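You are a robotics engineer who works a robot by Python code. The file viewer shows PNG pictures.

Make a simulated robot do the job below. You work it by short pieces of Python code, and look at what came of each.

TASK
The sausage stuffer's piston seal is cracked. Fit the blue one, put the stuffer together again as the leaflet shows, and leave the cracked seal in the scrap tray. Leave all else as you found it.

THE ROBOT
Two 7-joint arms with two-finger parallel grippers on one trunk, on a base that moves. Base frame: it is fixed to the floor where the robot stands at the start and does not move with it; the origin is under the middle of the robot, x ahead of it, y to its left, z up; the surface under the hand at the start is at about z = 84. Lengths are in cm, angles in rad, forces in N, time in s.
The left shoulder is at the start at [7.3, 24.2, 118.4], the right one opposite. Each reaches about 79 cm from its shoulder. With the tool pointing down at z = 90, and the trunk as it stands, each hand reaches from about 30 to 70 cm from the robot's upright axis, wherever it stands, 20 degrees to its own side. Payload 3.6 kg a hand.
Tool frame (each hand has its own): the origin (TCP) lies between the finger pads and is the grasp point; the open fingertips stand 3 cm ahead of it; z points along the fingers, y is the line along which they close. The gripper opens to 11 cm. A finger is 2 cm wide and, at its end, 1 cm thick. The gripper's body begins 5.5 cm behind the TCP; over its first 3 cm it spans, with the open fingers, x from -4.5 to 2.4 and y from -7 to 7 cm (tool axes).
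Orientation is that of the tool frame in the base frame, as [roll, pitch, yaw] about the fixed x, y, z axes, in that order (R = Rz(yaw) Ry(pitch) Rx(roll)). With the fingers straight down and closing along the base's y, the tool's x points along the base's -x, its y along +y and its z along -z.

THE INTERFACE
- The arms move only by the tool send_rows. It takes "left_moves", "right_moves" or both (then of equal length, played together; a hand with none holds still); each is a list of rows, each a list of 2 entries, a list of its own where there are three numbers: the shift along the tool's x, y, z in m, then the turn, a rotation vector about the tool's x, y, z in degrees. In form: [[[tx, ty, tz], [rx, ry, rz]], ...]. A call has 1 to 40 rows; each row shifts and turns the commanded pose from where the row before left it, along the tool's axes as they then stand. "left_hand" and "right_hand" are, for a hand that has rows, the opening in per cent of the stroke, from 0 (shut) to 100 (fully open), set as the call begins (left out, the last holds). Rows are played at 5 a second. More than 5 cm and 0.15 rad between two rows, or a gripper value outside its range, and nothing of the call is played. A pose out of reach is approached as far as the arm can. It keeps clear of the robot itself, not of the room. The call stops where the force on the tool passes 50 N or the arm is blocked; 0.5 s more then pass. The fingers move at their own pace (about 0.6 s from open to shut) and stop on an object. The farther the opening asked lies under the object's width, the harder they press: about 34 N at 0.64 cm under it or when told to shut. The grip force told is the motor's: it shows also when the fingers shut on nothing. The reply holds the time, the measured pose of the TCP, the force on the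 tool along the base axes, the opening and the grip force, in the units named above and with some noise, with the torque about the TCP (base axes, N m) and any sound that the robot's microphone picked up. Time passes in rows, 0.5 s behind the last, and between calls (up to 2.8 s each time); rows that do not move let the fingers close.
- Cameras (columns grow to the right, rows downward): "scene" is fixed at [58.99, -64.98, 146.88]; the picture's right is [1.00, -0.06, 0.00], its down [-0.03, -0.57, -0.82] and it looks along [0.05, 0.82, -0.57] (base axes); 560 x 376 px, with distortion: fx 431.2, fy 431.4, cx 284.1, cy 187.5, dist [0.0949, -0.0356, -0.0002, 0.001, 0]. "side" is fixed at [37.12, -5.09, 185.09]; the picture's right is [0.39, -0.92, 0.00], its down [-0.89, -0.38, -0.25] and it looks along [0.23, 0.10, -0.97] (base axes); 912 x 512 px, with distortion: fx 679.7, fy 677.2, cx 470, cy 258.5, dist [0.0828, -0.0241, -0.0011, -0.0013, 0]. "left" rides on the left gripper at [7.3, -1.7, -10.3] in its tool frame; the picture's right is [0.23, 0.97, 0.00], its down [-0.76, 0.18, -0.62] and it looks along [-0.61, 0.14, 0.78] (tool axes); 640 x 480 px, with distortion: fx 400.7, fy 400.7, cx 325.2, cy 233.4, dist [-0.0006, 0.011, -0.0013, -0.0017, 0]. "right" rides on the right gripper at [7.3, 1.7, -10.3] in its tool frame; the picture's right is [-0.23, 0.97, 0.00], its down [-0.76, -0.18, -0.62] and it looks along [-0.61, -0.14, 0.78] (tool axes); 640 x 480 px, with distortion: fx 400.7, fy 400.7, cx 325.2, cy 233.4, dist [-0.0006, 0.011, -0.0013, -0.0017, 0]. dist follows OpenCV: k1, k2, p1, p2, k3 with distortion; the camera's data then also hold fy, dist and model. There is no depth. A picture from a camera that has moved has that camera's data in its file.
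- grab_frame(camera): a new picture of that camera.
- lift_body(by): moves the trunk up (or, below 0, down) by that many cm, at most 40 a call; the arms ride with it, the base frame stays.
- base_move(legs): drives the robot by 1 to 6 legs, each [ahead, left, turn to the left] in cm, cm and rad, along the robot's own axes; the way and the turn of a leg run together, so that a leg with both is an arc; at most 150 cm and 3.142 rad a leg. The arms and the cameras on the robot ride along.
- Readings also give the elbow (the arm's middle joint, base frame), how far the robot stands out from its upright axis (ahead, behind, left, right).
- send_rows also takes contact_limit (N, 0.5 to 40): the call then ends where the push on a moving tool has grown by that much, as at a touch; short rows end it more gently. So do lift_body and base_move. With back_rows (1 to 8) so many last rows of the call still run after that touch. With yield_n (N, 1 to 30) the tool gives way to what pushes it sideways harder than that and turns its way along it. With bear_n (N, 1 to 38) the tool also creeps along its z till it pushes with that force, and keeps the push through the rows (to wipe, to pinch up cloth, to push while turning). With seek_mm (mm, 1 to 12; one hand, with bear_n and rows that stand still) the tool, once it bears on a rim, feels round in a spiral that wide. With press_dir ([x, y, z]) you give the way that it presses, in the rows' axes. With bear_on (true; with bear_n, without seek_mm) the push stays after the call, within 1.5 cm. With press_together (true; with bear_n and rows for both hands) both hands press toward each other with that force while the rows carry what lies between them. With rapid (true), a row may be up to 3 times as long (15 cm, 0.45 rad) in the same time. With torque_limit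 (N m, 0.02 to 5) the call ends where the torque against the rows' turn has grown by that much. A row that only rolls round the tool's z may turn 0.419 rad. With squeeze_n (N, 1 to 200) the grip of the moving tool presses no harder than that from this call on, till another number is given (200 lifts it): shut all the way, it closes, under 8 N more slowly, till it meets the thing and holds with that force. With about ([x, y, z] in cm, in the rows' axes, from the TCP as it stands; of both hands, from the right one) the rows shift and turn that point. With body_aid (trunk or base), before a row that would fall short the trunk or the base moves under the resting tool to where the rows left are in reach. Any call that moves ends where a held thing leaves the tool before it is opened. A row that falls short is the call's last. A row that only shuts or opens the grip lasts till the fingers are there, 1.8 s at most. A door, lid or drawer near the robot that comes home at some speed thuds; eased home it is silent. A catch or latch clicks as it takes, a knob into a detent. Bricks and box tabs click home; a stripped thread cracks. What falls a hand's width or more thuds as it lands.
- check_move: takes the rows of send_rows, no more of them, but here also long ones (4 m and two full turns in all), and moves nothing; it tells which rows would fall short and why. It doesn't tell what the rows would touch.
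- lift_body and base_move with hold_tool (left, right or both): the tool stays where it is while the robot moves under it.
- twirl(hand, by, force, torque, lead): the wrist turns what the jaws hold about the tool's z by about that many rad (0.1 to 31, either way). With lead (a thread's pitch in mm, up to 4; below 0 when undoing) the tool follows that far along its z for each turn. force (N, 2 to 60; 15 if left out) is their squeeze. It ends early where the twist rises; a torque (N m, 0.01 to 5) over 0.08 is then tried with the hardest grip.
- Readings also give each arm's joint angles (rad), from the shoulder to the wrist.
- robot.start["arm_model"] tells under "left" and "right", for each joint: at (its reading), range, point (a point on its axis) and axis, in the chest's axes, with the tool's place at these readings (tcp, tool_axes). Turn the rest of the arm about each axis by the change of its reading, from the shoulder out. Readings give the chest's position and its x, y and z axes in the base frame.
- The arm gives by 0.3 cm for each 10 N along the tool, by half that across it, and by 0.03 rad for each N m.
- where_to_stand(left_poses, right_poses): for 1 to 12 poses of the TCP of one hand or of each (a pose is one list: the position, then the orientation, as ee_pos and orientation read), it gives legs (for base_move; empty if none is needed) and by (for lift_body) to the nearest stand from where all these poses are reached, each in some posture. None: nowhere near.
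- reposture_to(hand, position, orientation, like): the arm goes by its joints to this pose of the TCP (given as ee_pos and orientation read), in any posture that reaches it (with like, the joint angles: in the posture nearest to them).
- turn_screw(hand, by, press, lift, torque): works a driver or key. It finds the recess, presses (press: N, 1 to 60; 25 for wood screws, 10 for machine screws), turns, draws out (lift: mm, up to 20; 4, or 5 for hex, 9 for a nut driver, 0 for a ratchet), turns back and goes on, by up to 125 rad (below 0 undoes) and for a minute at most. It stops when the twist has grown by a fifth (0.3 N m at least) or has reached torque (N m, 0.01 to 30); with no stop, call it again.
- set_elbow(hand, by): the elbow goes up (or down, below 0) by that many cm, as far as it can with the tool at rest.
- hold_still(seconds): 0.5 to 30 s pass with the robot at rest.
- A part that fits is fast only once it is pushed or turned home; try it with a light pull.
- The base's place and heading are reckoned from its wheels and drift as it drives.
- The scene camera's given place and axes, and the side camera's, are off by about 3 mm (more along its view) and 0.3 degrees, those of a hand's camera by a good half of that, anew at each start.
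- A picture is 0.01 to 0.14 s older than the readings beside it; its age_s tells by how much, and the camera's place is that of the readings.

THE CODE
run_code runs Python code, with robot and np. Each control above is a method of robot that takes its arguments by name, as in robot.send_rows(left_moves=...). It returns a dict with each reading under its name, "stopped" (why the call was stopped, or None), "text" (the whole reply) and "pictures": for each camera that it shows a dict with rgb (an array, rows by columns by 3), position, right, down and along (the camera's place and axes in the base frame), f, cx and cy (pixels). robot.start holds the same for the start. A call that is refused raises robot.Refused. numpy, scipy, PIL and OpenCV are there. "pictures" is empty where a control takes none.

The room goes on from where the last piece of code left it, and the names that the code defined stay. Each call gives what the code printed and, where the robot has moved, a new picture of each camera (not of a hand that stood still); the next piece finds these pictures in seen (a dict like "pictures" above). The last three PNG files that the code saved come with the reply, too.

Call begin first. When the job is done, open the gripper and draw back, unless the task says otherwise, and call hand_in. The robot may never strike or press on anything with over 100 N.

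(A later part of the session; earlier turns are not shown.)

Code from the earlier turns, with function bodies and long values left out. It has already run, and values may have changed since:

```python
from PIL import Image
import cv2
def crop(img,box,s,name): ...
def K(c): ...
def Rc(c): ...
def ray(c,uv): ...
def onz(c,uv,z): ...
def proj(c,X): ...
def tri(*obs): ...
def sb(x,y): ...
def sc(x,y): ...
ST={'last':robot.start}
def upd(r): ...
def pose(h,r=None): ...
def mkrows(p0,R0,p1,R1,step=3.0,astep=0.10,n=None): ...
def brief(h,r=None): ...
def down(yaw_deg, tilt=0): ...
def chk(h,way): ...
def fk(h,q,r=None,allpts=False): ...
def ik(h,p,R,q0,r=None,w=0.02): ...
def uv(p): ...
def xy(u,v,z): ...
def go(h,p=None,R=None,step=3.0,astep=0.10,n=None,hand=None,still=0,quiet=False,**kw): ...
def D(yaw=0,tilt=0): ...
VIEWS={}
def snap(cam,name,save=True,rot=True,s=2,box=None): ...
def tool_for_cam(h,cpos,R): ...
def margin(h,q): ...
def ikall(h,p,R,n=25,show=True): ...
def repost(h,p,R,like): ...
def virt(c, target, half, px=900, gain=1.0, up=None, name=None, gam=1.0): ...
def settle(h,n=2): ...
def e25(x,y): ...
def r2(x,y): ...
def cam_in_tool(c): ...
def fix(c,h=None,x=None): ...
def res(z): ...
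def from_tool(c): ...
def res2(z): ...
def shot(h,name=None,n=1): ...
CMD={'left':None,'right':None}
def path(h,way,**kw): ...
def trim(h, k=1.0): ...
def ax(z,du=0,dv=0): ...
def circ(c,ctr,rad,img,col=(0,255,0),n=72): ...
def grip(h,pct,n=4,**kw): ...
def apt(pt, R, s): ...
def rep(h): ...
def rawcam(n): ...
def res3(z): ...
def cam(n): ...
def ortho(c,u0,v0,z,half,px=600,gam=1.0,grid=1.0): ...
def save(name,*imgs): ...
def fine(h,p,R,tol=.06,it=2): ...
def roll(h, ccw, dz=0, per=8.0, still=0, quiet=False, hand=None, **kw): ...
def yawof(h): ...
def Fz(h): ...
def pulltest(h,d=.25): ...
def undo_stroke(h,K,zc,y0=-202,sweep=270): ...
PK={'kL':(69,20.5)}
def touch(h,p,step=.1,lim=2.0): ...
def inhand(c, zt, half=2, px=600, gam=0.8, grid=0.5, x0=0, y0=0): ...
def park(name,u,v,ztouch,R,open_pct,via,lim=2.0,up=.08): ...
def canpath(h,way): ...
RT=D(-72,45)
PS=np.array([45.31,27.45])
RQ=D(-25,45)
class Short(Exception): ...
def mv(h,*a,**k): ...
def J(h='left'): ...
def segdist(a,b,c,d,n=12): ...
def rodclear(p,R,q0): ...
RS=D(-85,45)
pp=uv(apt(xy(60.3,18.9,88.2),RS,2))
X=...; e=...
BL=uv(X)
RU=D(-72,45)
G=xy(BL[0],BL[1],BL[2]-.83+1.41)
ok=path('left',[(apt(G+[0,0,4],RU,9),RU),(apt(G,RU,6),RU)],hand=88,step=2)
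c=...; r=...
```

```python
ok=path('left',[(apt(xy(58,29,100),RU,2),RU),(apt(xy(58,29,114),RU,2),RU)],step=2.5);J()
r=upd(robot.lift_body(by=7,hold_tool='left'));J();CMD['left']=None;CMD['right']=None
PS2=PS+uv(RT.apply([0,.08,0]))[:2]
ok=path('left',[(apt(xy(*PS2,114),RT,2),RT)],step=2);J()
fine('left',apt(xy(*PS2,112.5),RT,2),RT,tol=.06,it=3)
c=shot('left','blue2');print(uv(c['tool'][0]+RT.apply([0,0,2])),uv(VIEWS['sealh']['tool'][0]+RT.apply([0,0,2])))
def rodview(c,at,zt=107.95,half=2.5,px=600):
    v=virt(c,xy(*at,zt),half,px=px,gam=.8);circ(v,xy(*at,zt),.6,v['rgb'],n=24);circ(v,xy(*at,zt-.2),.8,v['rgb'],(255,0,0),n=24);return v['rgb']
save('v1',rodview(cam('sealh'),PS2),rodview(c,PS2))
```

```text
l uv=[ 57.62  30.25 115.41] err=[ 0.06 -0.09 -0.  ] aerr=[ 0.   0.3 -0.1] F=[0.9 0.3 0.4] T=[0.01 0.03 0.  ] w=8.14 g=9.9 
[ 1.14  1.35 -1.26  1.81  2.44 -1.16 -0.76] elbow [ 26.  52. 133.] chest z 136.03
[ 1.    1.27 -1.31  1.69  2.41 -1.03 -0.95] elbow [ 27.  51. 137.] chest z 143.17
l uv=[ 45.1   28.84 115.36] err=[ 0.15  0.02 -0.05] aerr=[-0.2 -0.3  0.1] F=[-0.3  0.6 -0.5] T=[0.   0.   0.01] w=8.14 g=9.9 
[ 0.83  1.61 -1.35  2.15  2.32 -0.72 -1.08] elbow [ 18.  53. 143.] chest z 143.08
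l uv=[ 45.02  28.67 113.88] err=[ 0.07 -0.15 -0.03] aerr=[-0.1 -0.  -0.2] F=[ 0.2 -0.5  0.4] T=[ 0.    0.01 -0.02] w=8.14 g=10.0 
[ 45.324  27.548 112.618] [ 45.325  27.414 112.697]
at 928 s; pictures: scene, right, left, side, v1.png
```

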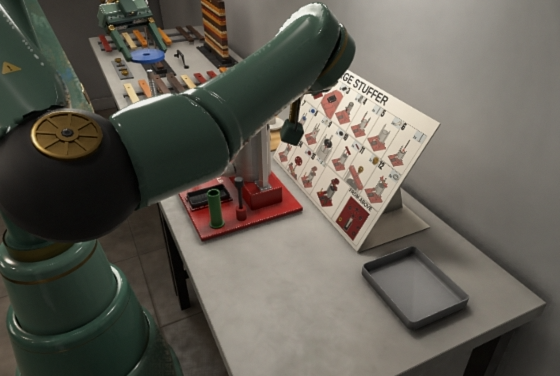

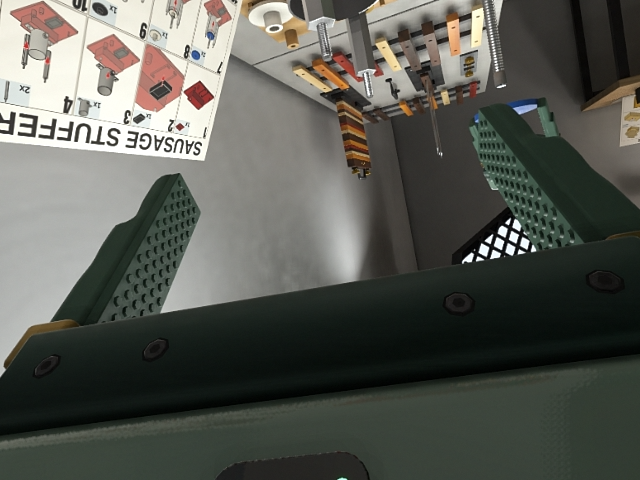

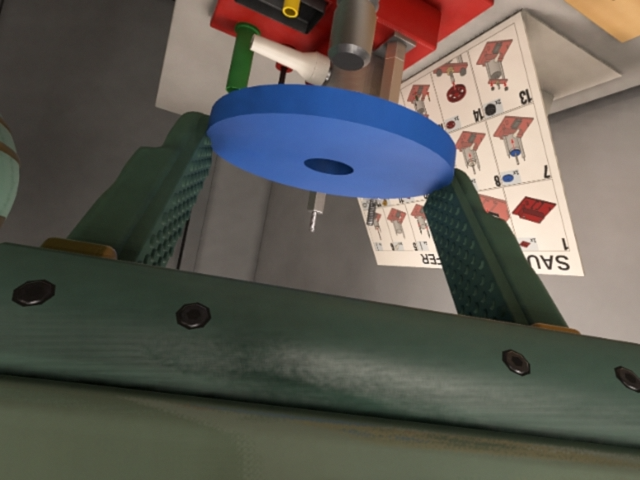

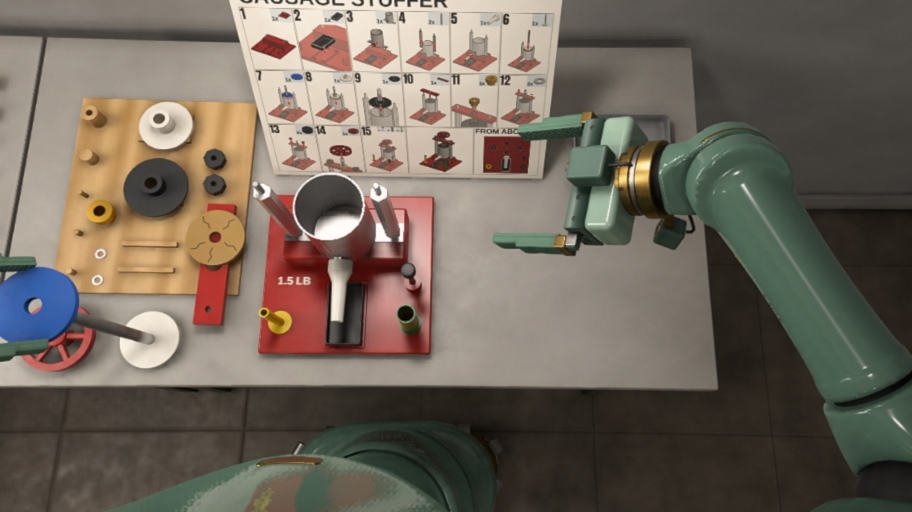

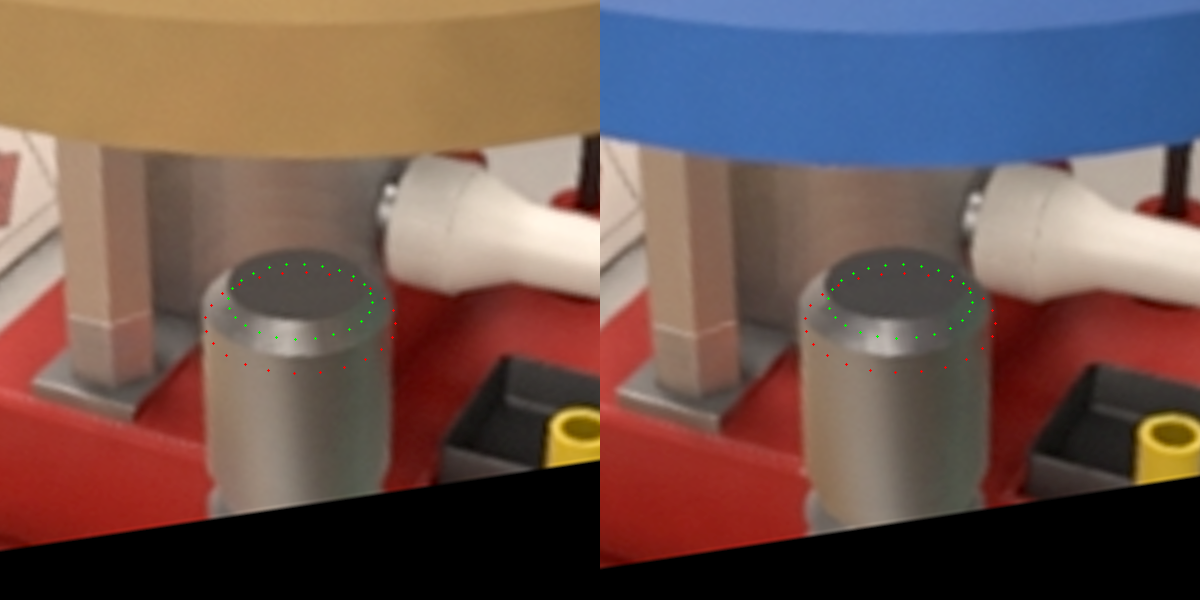

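```python
PS2=np.array([45.38,27.45])
fine('left',apt(xy(*PS2,110.3),RT,2),RT,tol=.06,it=3)
r=mv('left',apt(xy(*PS2,107.5),RT,2),step=.1,contact_limit=2,still=1)
c=shot('left','blue3');save('v1',virt(c,xy(*PS2,107),5,px=800,gam=.8)['rgb'])
```

```text
l uv=[ 44.98  28.71 111.92] err=[ 0.03 -0.08  0.21] aerr=[-0.   0.1  0.2] F=[0.6 0.5 0.1] T=[-0.    0.02  0.  ] w=8.14 g=10.0 
l uv=[ 45.08  28.7  110.74] err=[ 0.14 -0.1   0.  ] aerr=[0.  0.1 0.2] F=[ 0.4 -0.6 -0.6] T=[ 0.03 -0.05  0.  ] w=8.14 g=9.9 TOUCH
at 935 s; pictures: scene, left, side, v1.png
```

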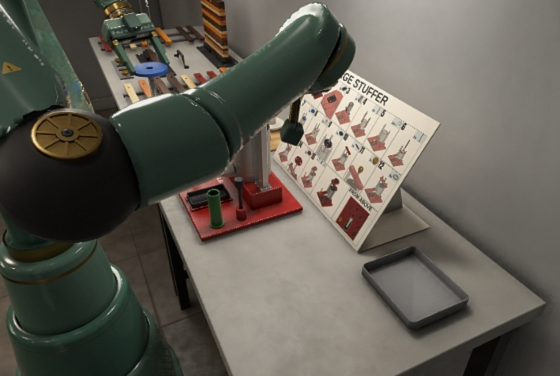

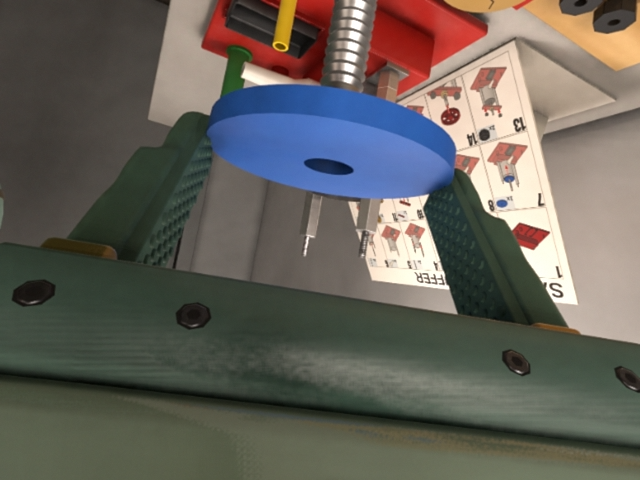

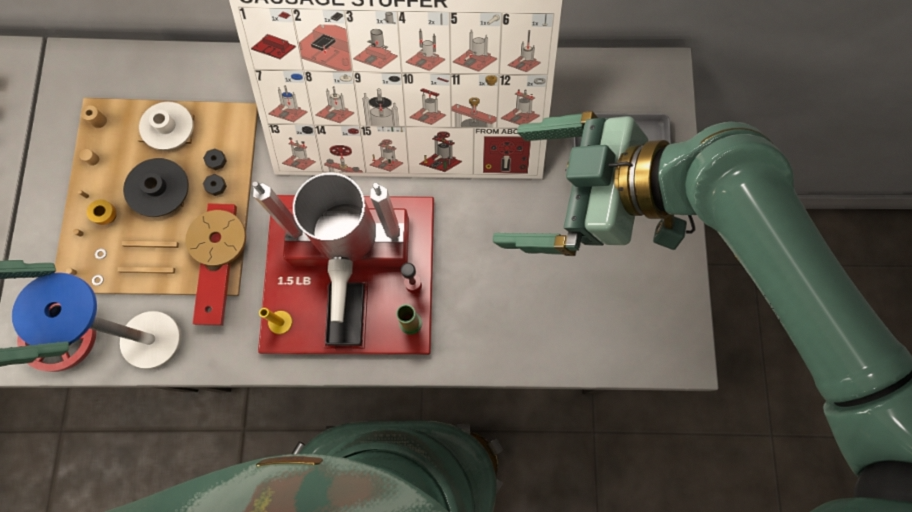

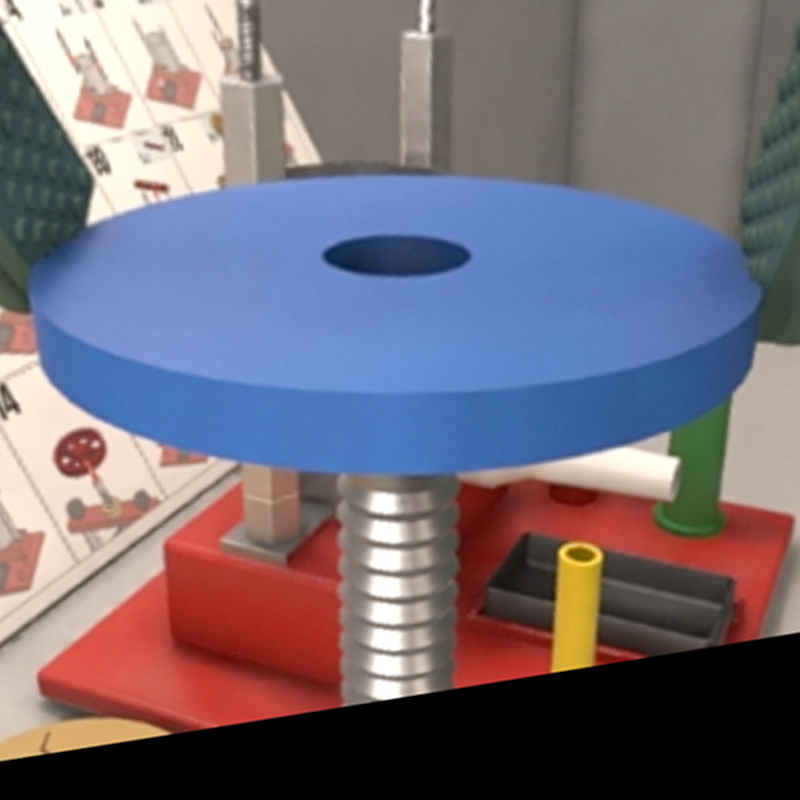

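```python
s1=robot.grab_frame(camera='side')['pictures']['side'];p1=uv(pose('left')[0]+RT.apply([0,0,2]))
mv('left',CMD['left'][0]+[0,0,5],step=1)
s2=robot.grab_frame(camera='side')['pictures']['side']
def big(s,box,k=6): return np.array(Image.fromarray(s['rgb']).crop(box).resize(((box[2]-box[0])*k,(box[3]-box[1])*k),Image.BICUBIC))
save('v1',big(s1,(0,260,120,370)),big(s2,(0,260,120,370)));print(p1)
```

```text
l uv=[ 45.05  28.5  115.7 ] err=[ 0.11 -0.3  -0.04] aerr=[0.  0.1 0.1] F=[-0.1 -0.2 -0.1] T=[-0.01  0.   -0.04] w=8.14 g=10.0 
[ 45.499  27.363 109.326]
at 937 s; pictures: scene, left, side, v1.png
```

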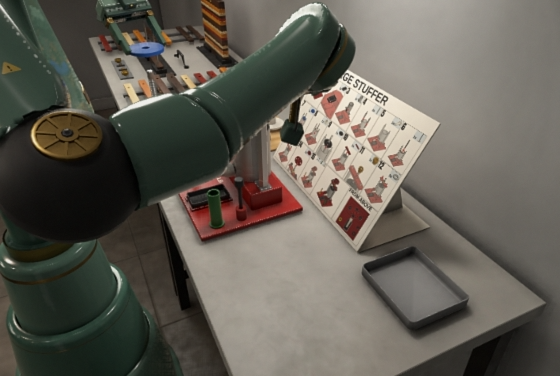

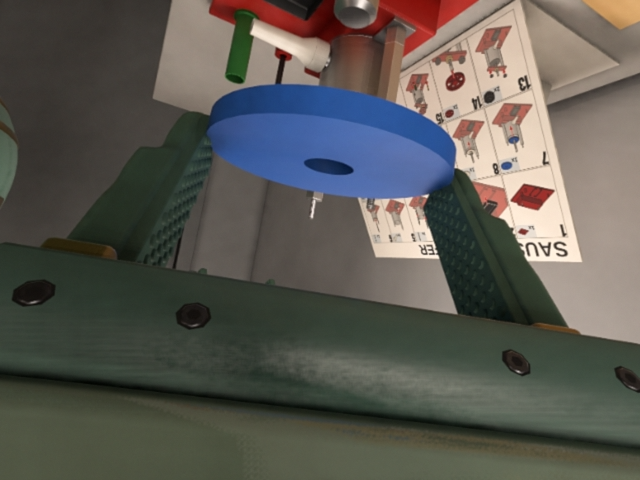

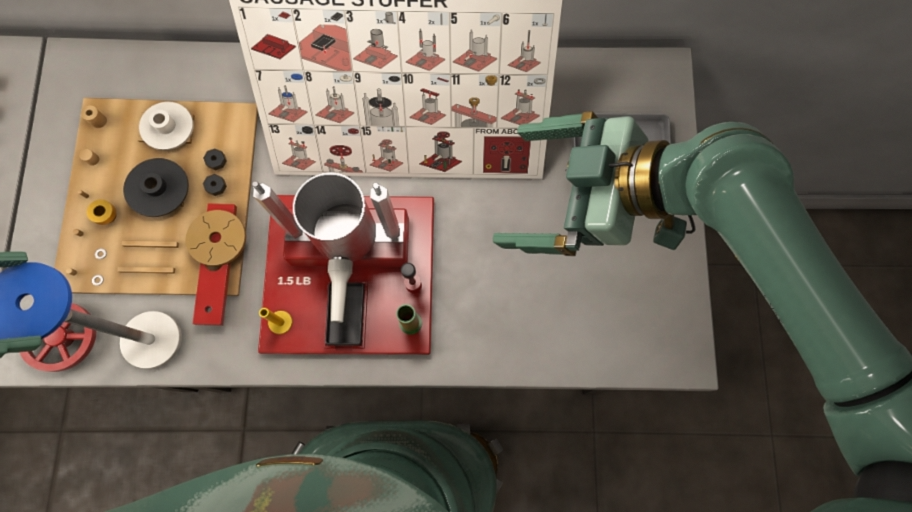

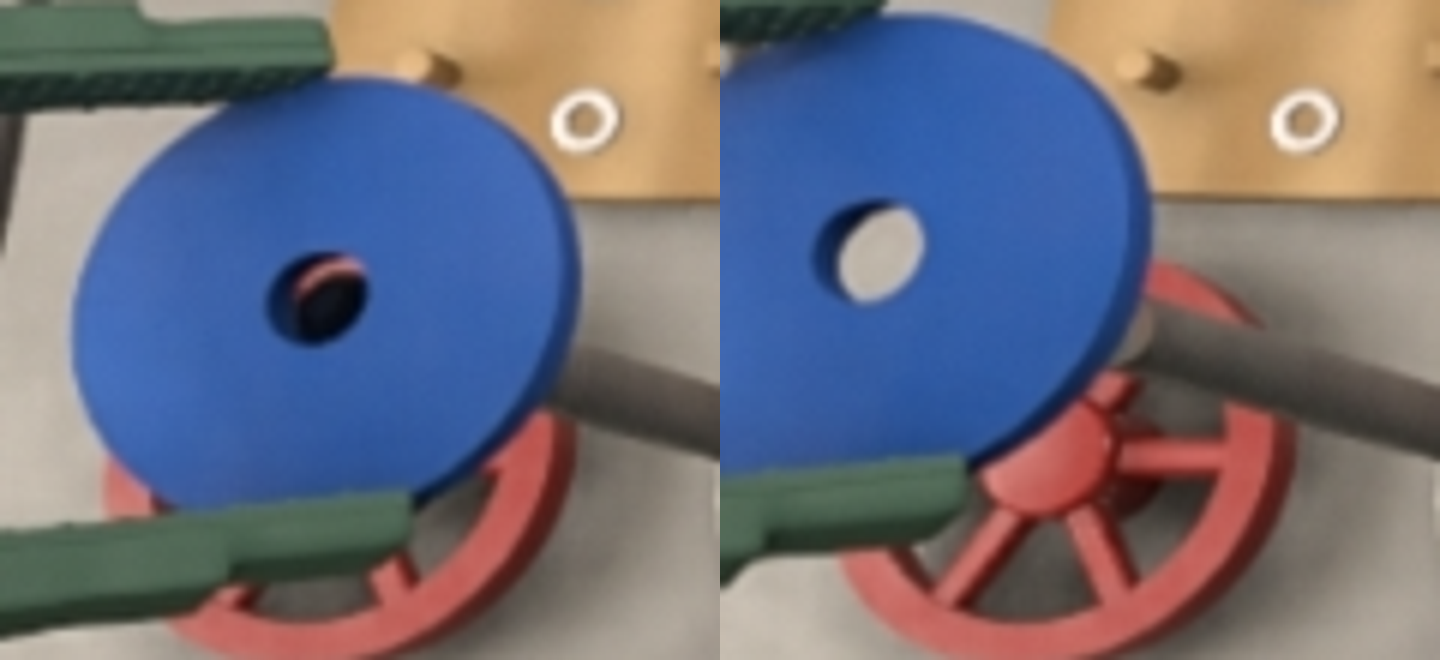

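```python
PS2=np.array([45.33,27.43])
mv('left',apt(xy(*PS2,110.6),RT,2),step=1,quiet=True)
fine('left',apt(xy(*PS2,110.0),RT,2),RT,tol=.06,it=3)
r=mv('left',apt(xy(*PS2,107.5),RT,2),step=.08,contact_limit=3.5,still=1)
c=shot('left','blue3');s1=robot.grab_frame(camera='side')['pictures']['side'];save('v1',virt(c,xy(*PS2,107),5,px=660,gam=.8)['rgb'],big(s1,(0,260,120,370)))
```

```text
l uv=[ 44.87  28.71 111.56] err=[-0.02 -0.06  0.15] aerr=[-0.1  0.2 -0.5] F=[-0.  -0.1 -0.5] T=[-0.02 -0.    0.02] w=8.14 g=10.5 
l uv=[ 45.02  28.88 108.63] err=[ 0.12  0.1  -0.28] aerr=[-0.1  0.1  0.3] F=[ 0.2 -0.4 -0.8] T=[ 0.01 -0.03  0.01] w=8.14 g=9.6
at 949 s; pictures: scene, left, side, v1.png
```

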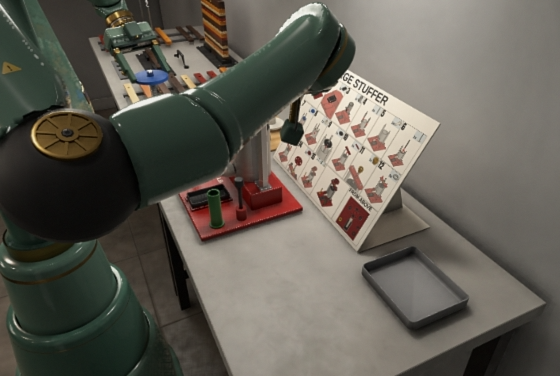

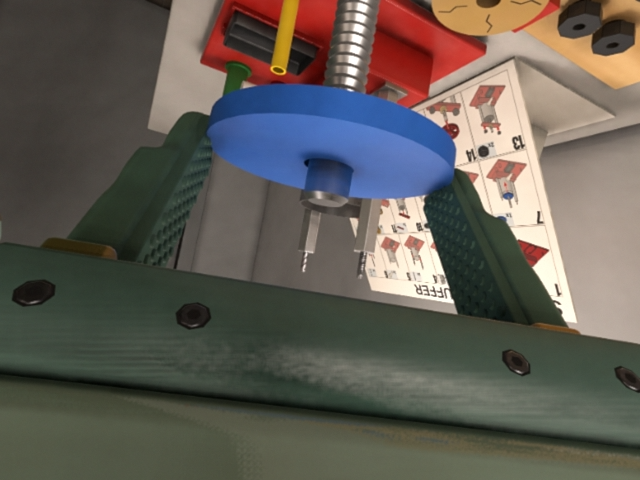

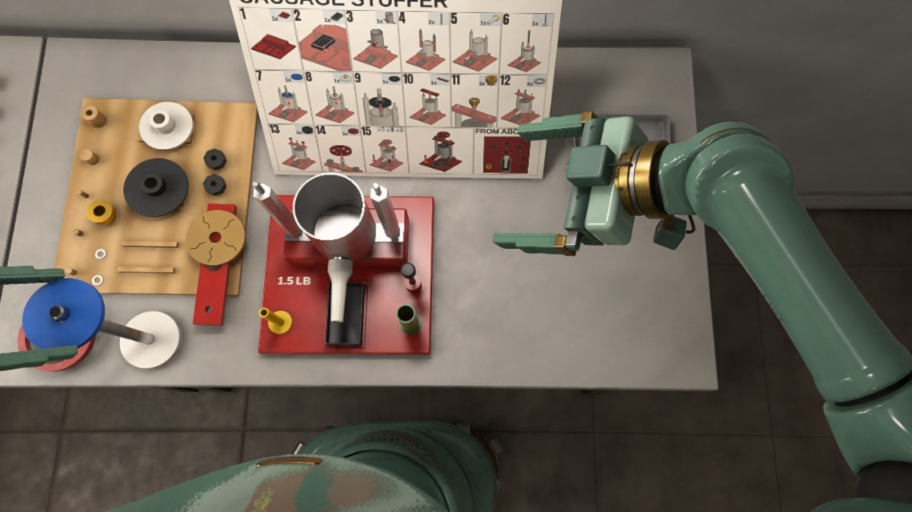

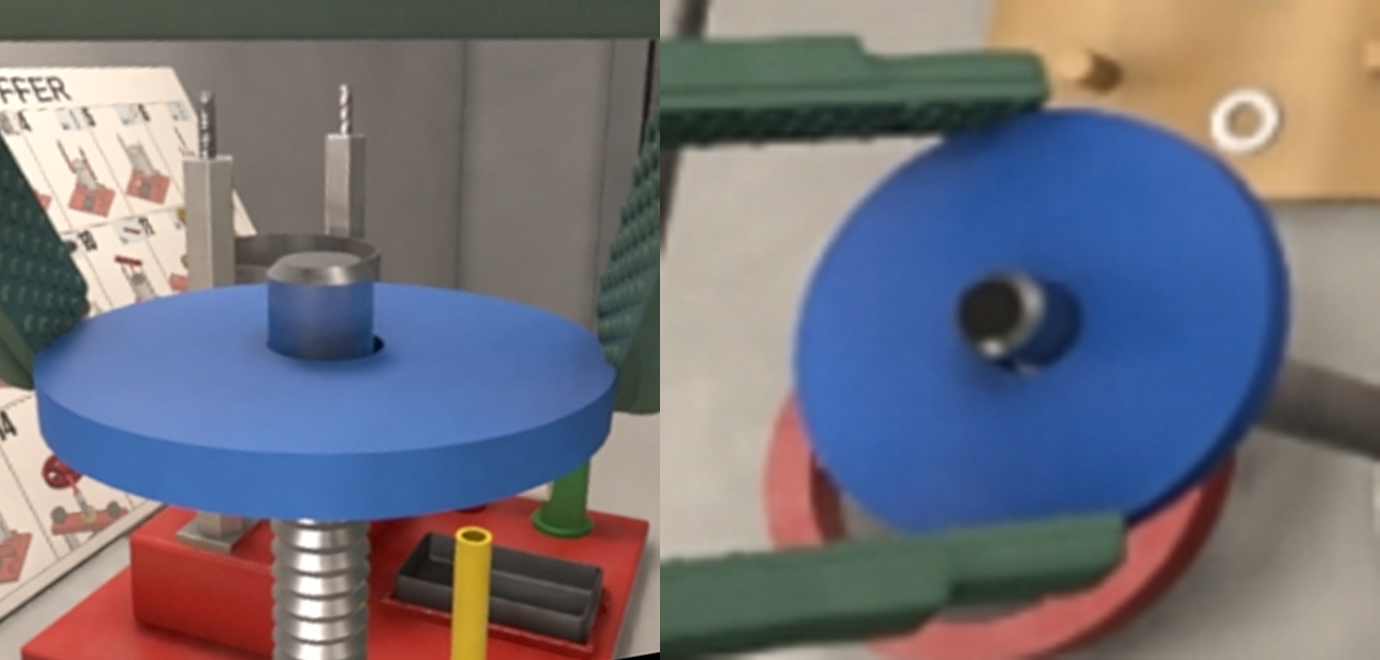

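```python
PS2=PS2+uv(RT.apply([0,.07,0]))[:2]
for z in(104,99,94,90,87.5):
    r=mv('left',apt(xy(*PS2,z),RT,2),step=.35,contact_limit=3.5,still=1)
    if r['stopped']: break
J()
if not r['stopped']:
    r=mv('left',apt(xy(*PS2,86.0),RT,2),step=.07,contact_limit=2.5)
c=shot('left','blue4');print(uv(c['tool'][0]+RT.apply([0,0,2])));save('v1',virt(c,xy(*PS2,86.5),6,px=800,gam=.8)['rgb'])
```

```text
l uv=[ 45.07  28.98 105.37] err=[ 0.11  0.18 -0.04] aerr=[-0.1  0.2  0.2] F=[-1.3 -0.5 -0.6] T=[-0.03  0.01 -0.03] w=8.14 g=10.2 
l uv=[ 45.01  28.86 100.12] err=[ 0.05  0.06 -0.29] aerr=[-0.1  0.2  0.2] F=[ 0.8  0.  -0.4] T=[-0.   -0.01  0.01] w=8.14 g=9.7 
l uv=[44.99 28.79 95.09] err=[ 0.03 -0.   -0.32] aerr=[-0.1  0.2  0.2] F=[0.6 0.4 1. ] T=[ 0.04 -0.01 -0.05] w=8.14 g=9.8 
l uv=[44.89 28.86 91.06] err=[-0.07  0.06 -0.35] aerr=[-0.1  0.1  0.3] F=[-0.6 -0.1 -0.5] T=[ 0.04  0.01 -0.03] w=8.14 g=9.7 
l uv=[45.13 28.95 88.49] err=[ 0.17  0.15 -0.42] aerr=[-0.1  0.2  0.2] F=[ 0.2 -1.2 -0.1] T=[-0.01  0.02 -0.02] w=8.14 g=9.4 
[ 0.3   0.98 -1.18  1.3   2.53 -0.67 -1.81] elbow [ 23.  47. 125.] chest z 143.08
l uv=[44.97 28.78 87.95] err=[ 0.01 -0.02  0.  ] aerr=[-0.1  0.1  0. ] F=[0.4 0.  1.6] T=[-0.01 -0.02 -0.02] w=8.14 g=9.8 TOUCH 
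[45.342 27.535 86.442]
at 967 s; pictures: scene, left, side, v1.png
```

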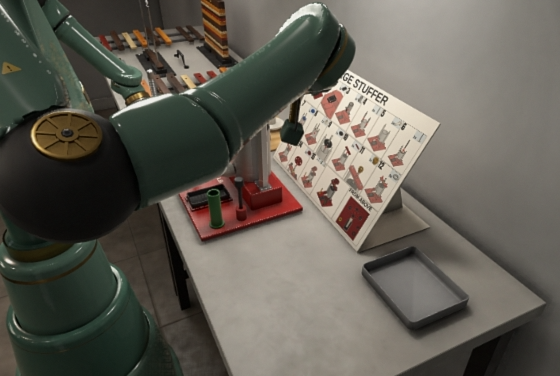

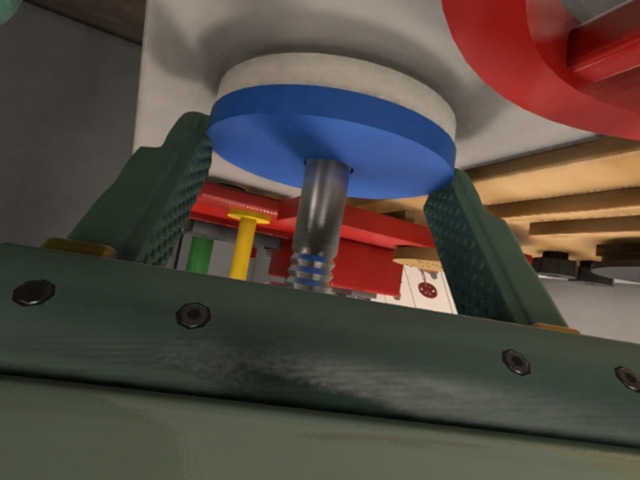

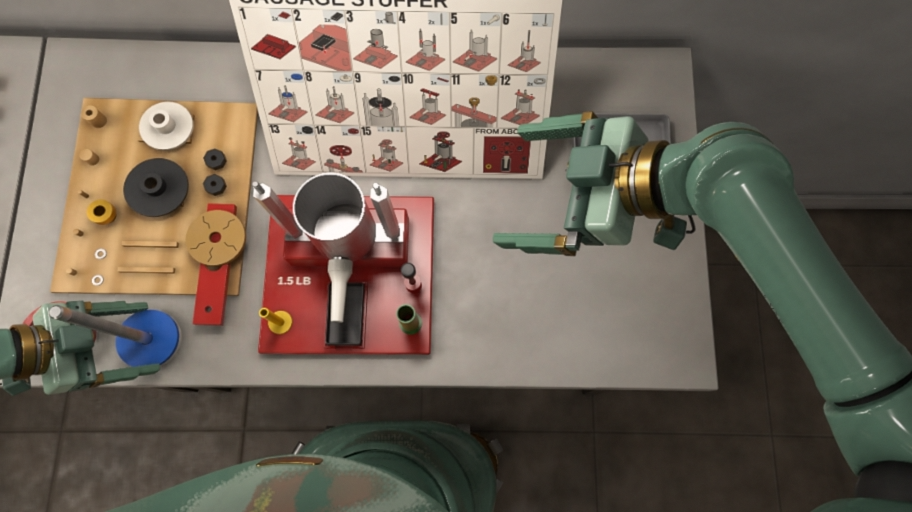

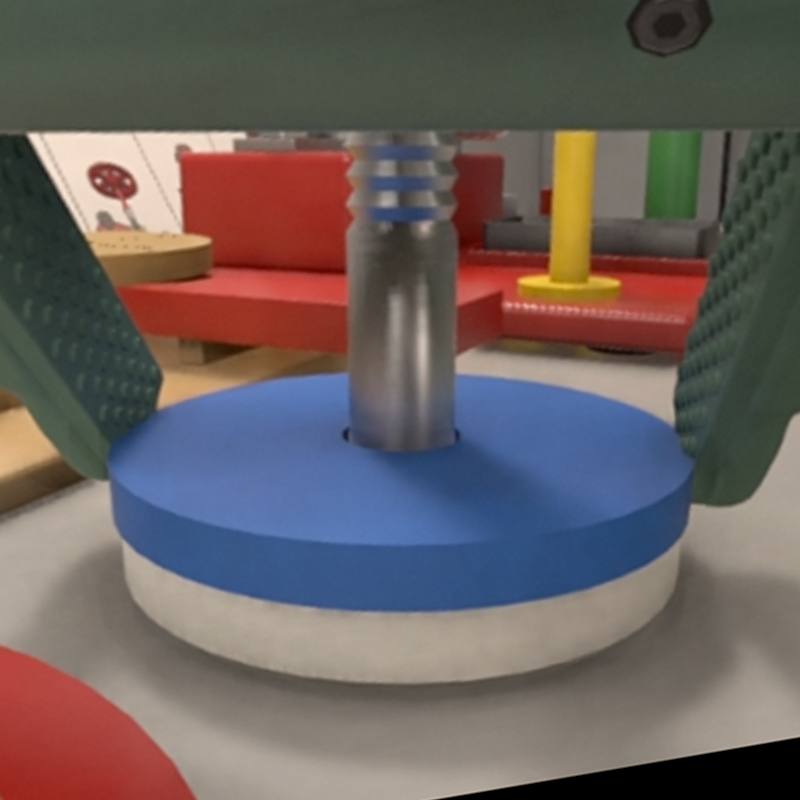

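```python
grip('left',88,n=4)
mv('left',apt(xy(*PS2,88),RT,7),step=1.5);c=shot('left','blue5');save('v1',virt(c,xy(*PS2,86.5),6,px=600,gam=.8)['rgb'])
mv('left',apt(xy(*PS2,90),RT,15),step=2,quiet=True);J()
ok=path('left',[(xy(62,38,104),D(-55,45))],hand=42);J()
r=upd(robot.lift_body(by=-11,hold_tool='left'));J();rep('right');CMD['left']=None;CMD['right']=None
pp=PK['plate'];Pp=xy(*pp);print(pp)
ok=ok and path('left',[(Pp-RQ.apply([0,0,3])+[0,0,9],RQ),(Pp-RQ.apply([0,0,3])+[0,0,1],RQ)],step=2);J()
fine('left',Pp-RQ.apply([0,0,3]),RQ,tol=.08)
c=shot('left','plate2');Gp=uv(Pp+RQ.apply([0,0,2]));print(Gp)
v=virt(c,xy(*Gp),5,px=700,gam=.8)
circ(v,xy(Gp[0],Gp[1],Gp[2]+.55),1.45,v['rgb'],n=36);circ(v,xy(Gp[0],Gp[1],Gp[2]-1.75),4.0,v['rgb'],(255,0,0),n=60);save('v2',v['rgb'])
```

```text
l uv=[44.95 28.8  87.79] err=[-0.01  0.   -0.16] aerr=[0.  0.2 0.2] F=[ 0.4 -0.9 -1.1] T=[0.02 0.04 0.01] w=9.66 g=0.1 
l uv=[43.94 32.27 92.96] err=[0.07 0.11 0.01] aerr=[0.1 0.  0.3] F=[-0.6  1.  -0.2] T=[-0.02 -0.01 -0.02] w=9.66 g=0.0 
[ 0.13  1.4  -0.97  1.62  2.72 -0.79 -1.79] elbow [ 19.  52. 136.] chest z 143.13
l uv=[ 62.29  38.09 104.04] err=[0.29 0.09 0.04] aerr=[ 0.1  0.2 -0. ] F=[ 0.8  0.2 -0.4] T=[-0.04  0.01 -0.02] w=6.72 g=0.1 
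[ 0.65  1.06 -1.02  1.22  2.38 -0.94 -1.15] elbow [ 28.  48. 130.] chest z 143.09
[ 0.82  1.29 -1.03  1.55  2.34 -0.98 -0.86] elbow [ 27.  52. 125.] chest z 132.28
r uv=[ 56.89 -25.24 109.9 ] F=[ 1.  -0.3 -0.5] T=[-0.02 -0.01  0.01] w=11.0 g=0.1 
[77.528 29.404 89.268]
l uv=[75.63 29.89 92.33] err=[ 0.03 -0.41 -0.06] aerr=[-0.1 -0.3 -0.6] F=[ 0.1 -0.  -0.2] T=[-0.01  0.01  0.03] w=4.59 g=0.1 
[ 0.92  0.77 -1.25  1.15  1.48 -0.49 -0.1 ] elbow [ 37.  42. 117.] chest z 132.01
l uv=[75.56 30.2  91.45] err=[-0.05 -0.1   0.06] aerr=[0.1 0.1 0.1] F=[ 0.2  0.  -1. ] T=[ 0.02 -0.02 -0.01] w=4.59 g=0.0 
[78.809 28.806 87.854]
at 983 s; pictures: scene, right, left, side, v1.png, v2.png
```

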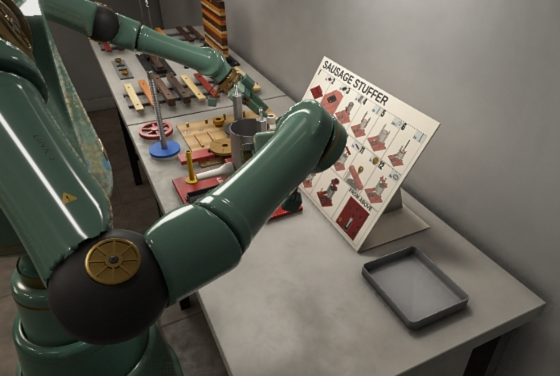

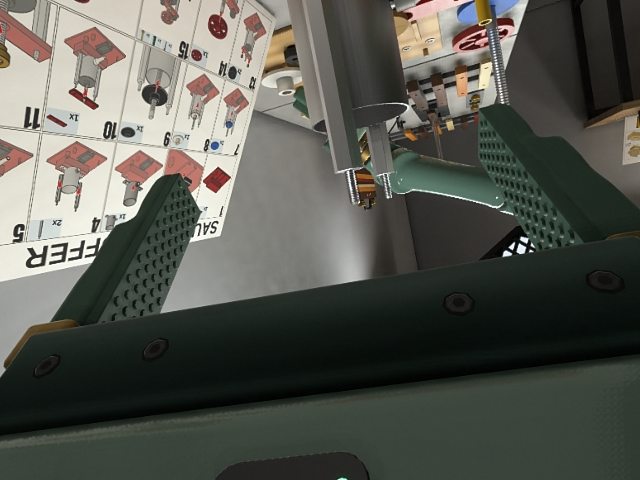

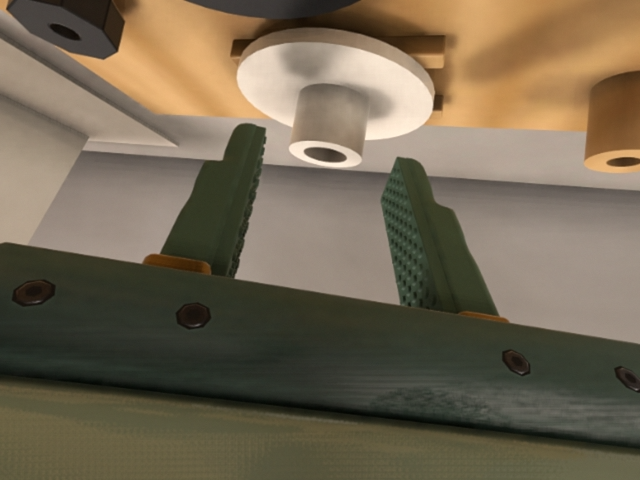

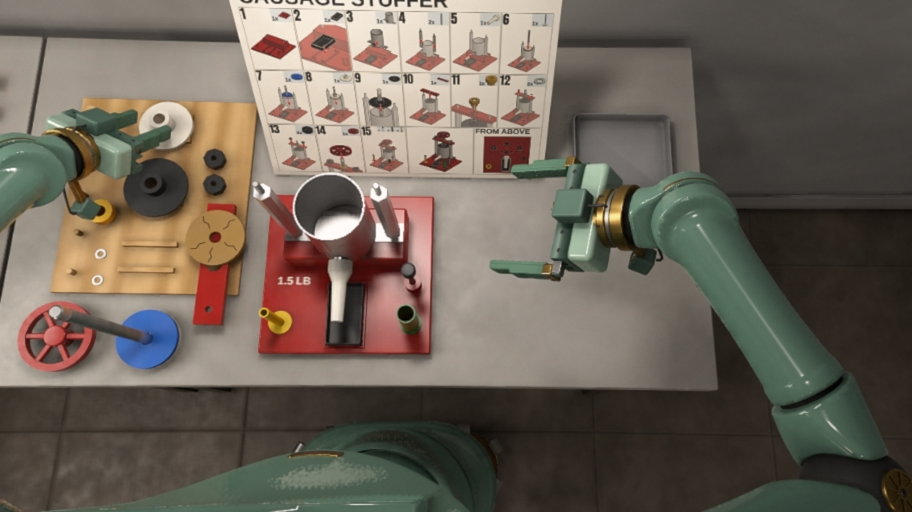

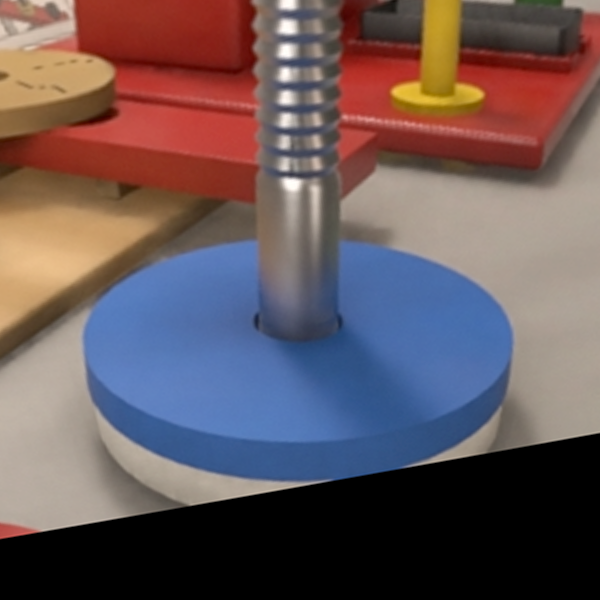

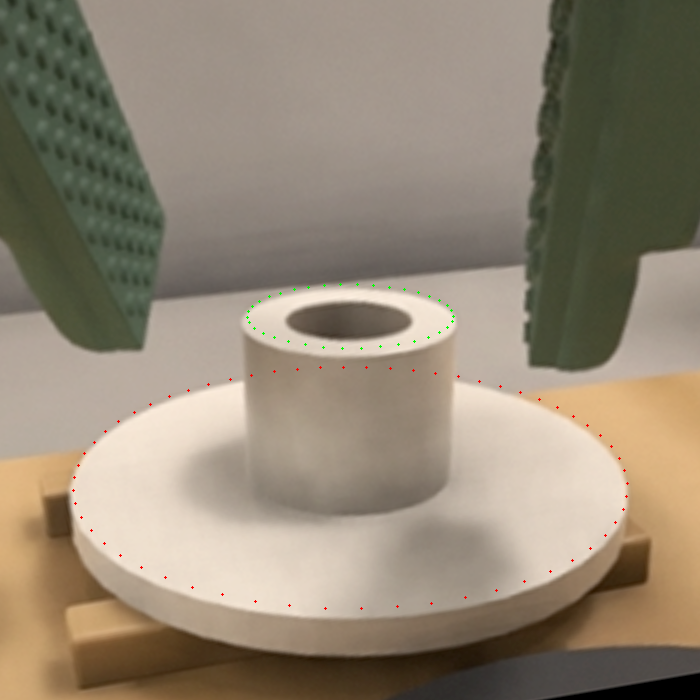

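```python
Pp=Pp+[0,0,-.05]
r=mv('left',Pp-RQ.apply([0,0,.7]),step=.5,contact_limit=2.5)
fine('left',Pp,RQ,tol=.06,it=3)
grip('left',0,n=6,squeeze_n=25);c=shot('left','plateg2');print(uv(c['tool'][0]))
r=mv('left',CMD['left'][0]+[0,0,3],step=.5,contact_limit=4)
c=shot('left','plateh2')
def blend(a,b,box,k=3):
    A=np.array(Image.fromarray(a['rgb']).crop(box).resize(((box[2]-box[0])*k,(box[3]-box[1])*k),Image.BICUBIC));B=np.array(Image.fromarray(b['rgb']).crop(box).resize(((box[2]-box[0])*k,(box[3]-box[1])*k),Image.BICUBIC))
    g=cv2.GaussianBlur(cv2.cvtColor(A,cv2.COLOR_RGB2GRAY),(0,0),1.5);E=cv2.Canny(g,12,30);B=B.copy();B[E>0]=(0,255,0);return B
save('v1',blend(cam('plateh'),c,(200,40,470,230),4))
```

```text
l uv=[77.02 29.7  89.49] err=[-0.06  0.09 -0.22] aerr=[0.1 0.1 0.1] F=[-0.1 -0.1  0.2] T=[0.02 0.02 0.  ] w=4.59 g=0.0 
l uv=[77.57 29.44 89.16] err=[ 0.04  0.03 -0.06] aerr=[-0.1 -0.3  0.1] F=[-0.   0.8  0.1] T=[0.02 0.02 0.01] w=4.59 g=0.0 
l uv=[77.69 29.55 89.2 ] err=[ 0.16  0.14 -0.02] aerr=[-0.2 -0.1 -0.2] F=[0.2 0.  0.6] T=[ 0.02 -0.04  0.03] w=2.73 g=20.1 
[77.616 29.505 89.147]
l uv=[77.66 29.38 92.35] err=[ 0.13 -0.03  0.13] aerr=[-0.  -0.1 -0.2] F=[ 0.7  0.6 -0.9] T=[-0.    0.02 -0.02] w=2.72 g=20.9
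at 993 s; pictures: scene, left, side, v1.png
```

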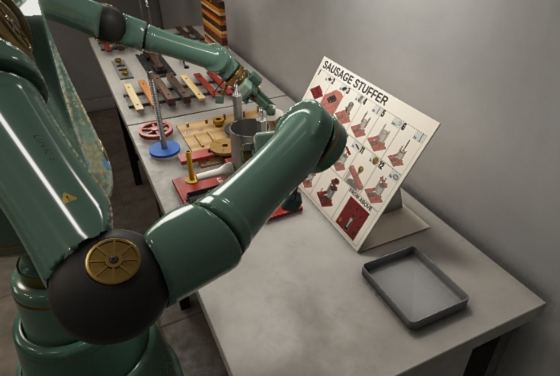

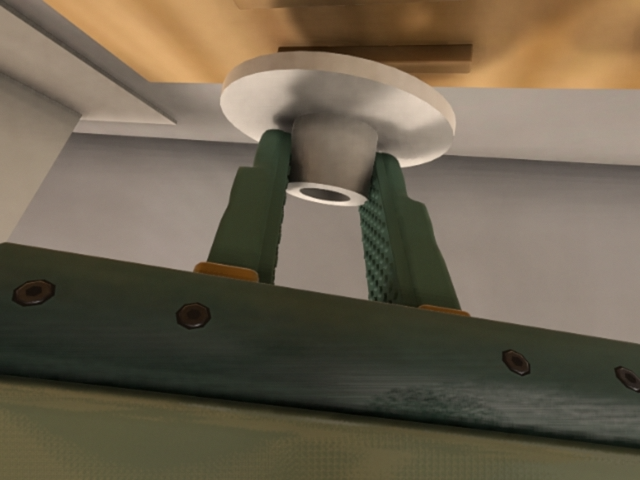

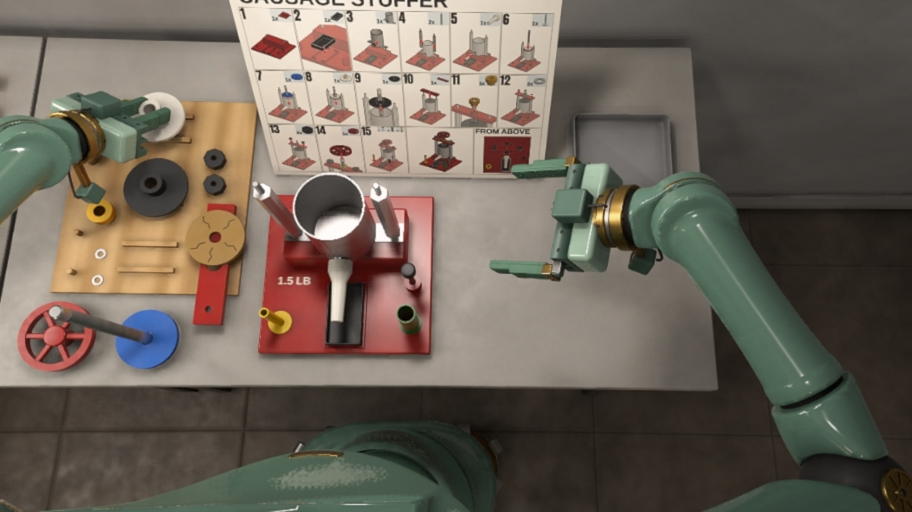

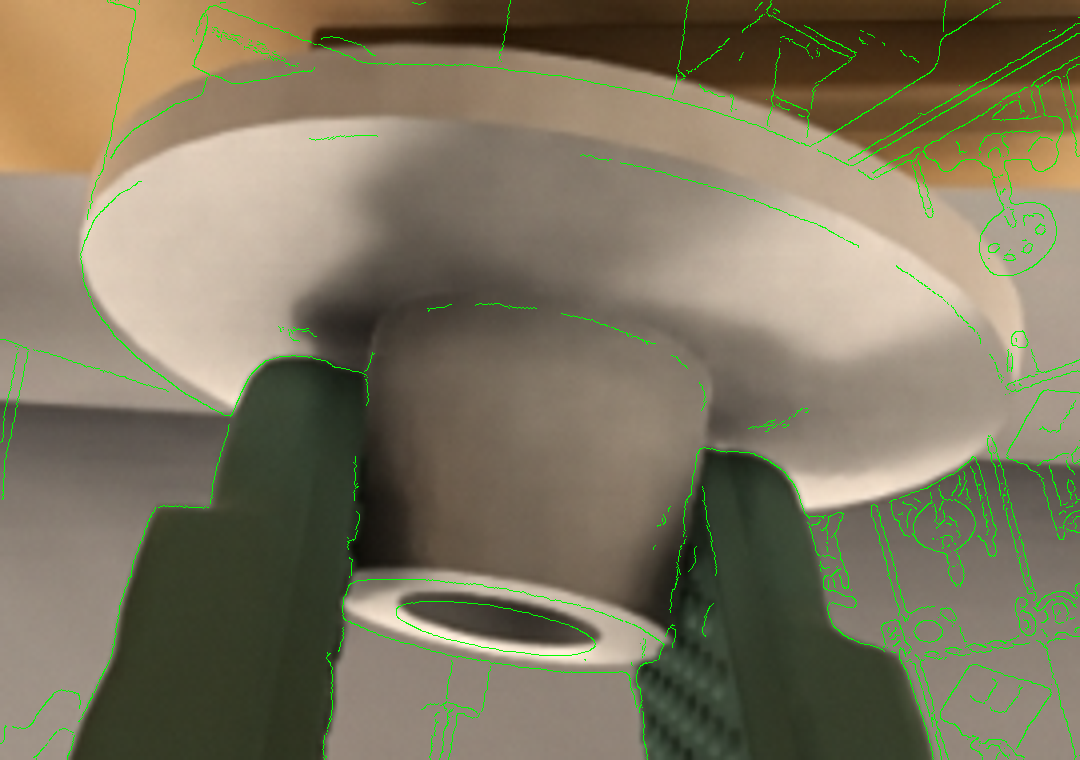

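```python
ok=path('left',[(apt(xy(74,30,102),RQ,2),D(-35,45)),(apt(xy(62,32,114),D(-60,45),2),D(-60,45))],step=2.5);J()
r=upd(robot.lift_body(by=11,hold_tool='left'));J();CMD['left']=None;CMD['right']=None
PG=np.array([45.41,27.35])
ok=ok and path('left',[(apt(xy(*PG,115),RT,2),RT)],step=2);J()
if ok:
    fine('left',apt(xy(*PG,113.6),RT,2),RT,tol=.07,it=3);c=shot('left');a=rodview(c,(45.37,27.47),108.05)
    fine('left',apt(xy(*PG,111),RT,2),RT,tol=.06,it=3)
    r=mv('left',apt(xy(*PG,108.5),RT,2),step=.08,contact_limit=3.5,still=1)
    c=shot('left','plate3');save('v1',a,virt(c,xy(*PS2,107),5,px=600,gam=.8)['rgb'])
```

```text
l uv=[ 61.42  33.43 115.39] err=[ 0.13  0.21 -0.02] aerr=[ 0.1 -0.1 -0.4] F=[ 1.1 -0.8 -1.1] T=[ 0.01 -0.01  0.03] w=2.72 g=20.0 
[ 1.08  1.35 -1.03  1.76  2.35 -1.2  -0.53] elbow [ 27.  53. 129.] chest z 132.12
[ 0.9   1.24 -1.15  1.6   2.31 -0.97 -0.83] elbow [ 27.  51. 136.] chest z 143.09
l uv=[ 45.05  28.52 116.52] err=[ 0.07 -0.18  0.11] aerr=[-0.3 -0.1  0.1] F=[ 0.2  0.4 -0.8] T=[-0.01  0.    0.  ] w=2.72 g=20.3 
[ 0.69  1.63 -1.19  2.17  2.33 -0.73 -1.05] elbow [ 18.  53. 143.] chest z 143.09
l uv=[ 45.1   28.84 115.03] err=[0.13 0.15 0.02] aerr=[-0.3 -0.   0.2] F=[ 0.1 -0.9 -0.1] T=[ 0.01 -0.03  0.  ] w=2.72 g=20.3 
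l uv=[ 44.97  28.52 112.5 ] err=[-0.   -0.18  0.09] aerr=[ 0.2 -0.1 -0. ] F=[ 0.1 -0.  -0.9] T=[ 0.01  0.01 -0.02] w=2.72 g=20.0 
l uv=[ 45.16  28.46 109.81] err=[ 0.19 -0.24 -0.1 ] aerr=[ 0.2 -0.1  0.1] F=[-0.7 -0.5 -0.3] T=[0.   0.01 0.02] w=2.72 g=20.0
at 1016 s; pictures: scene, right, left, side, v1.png
```

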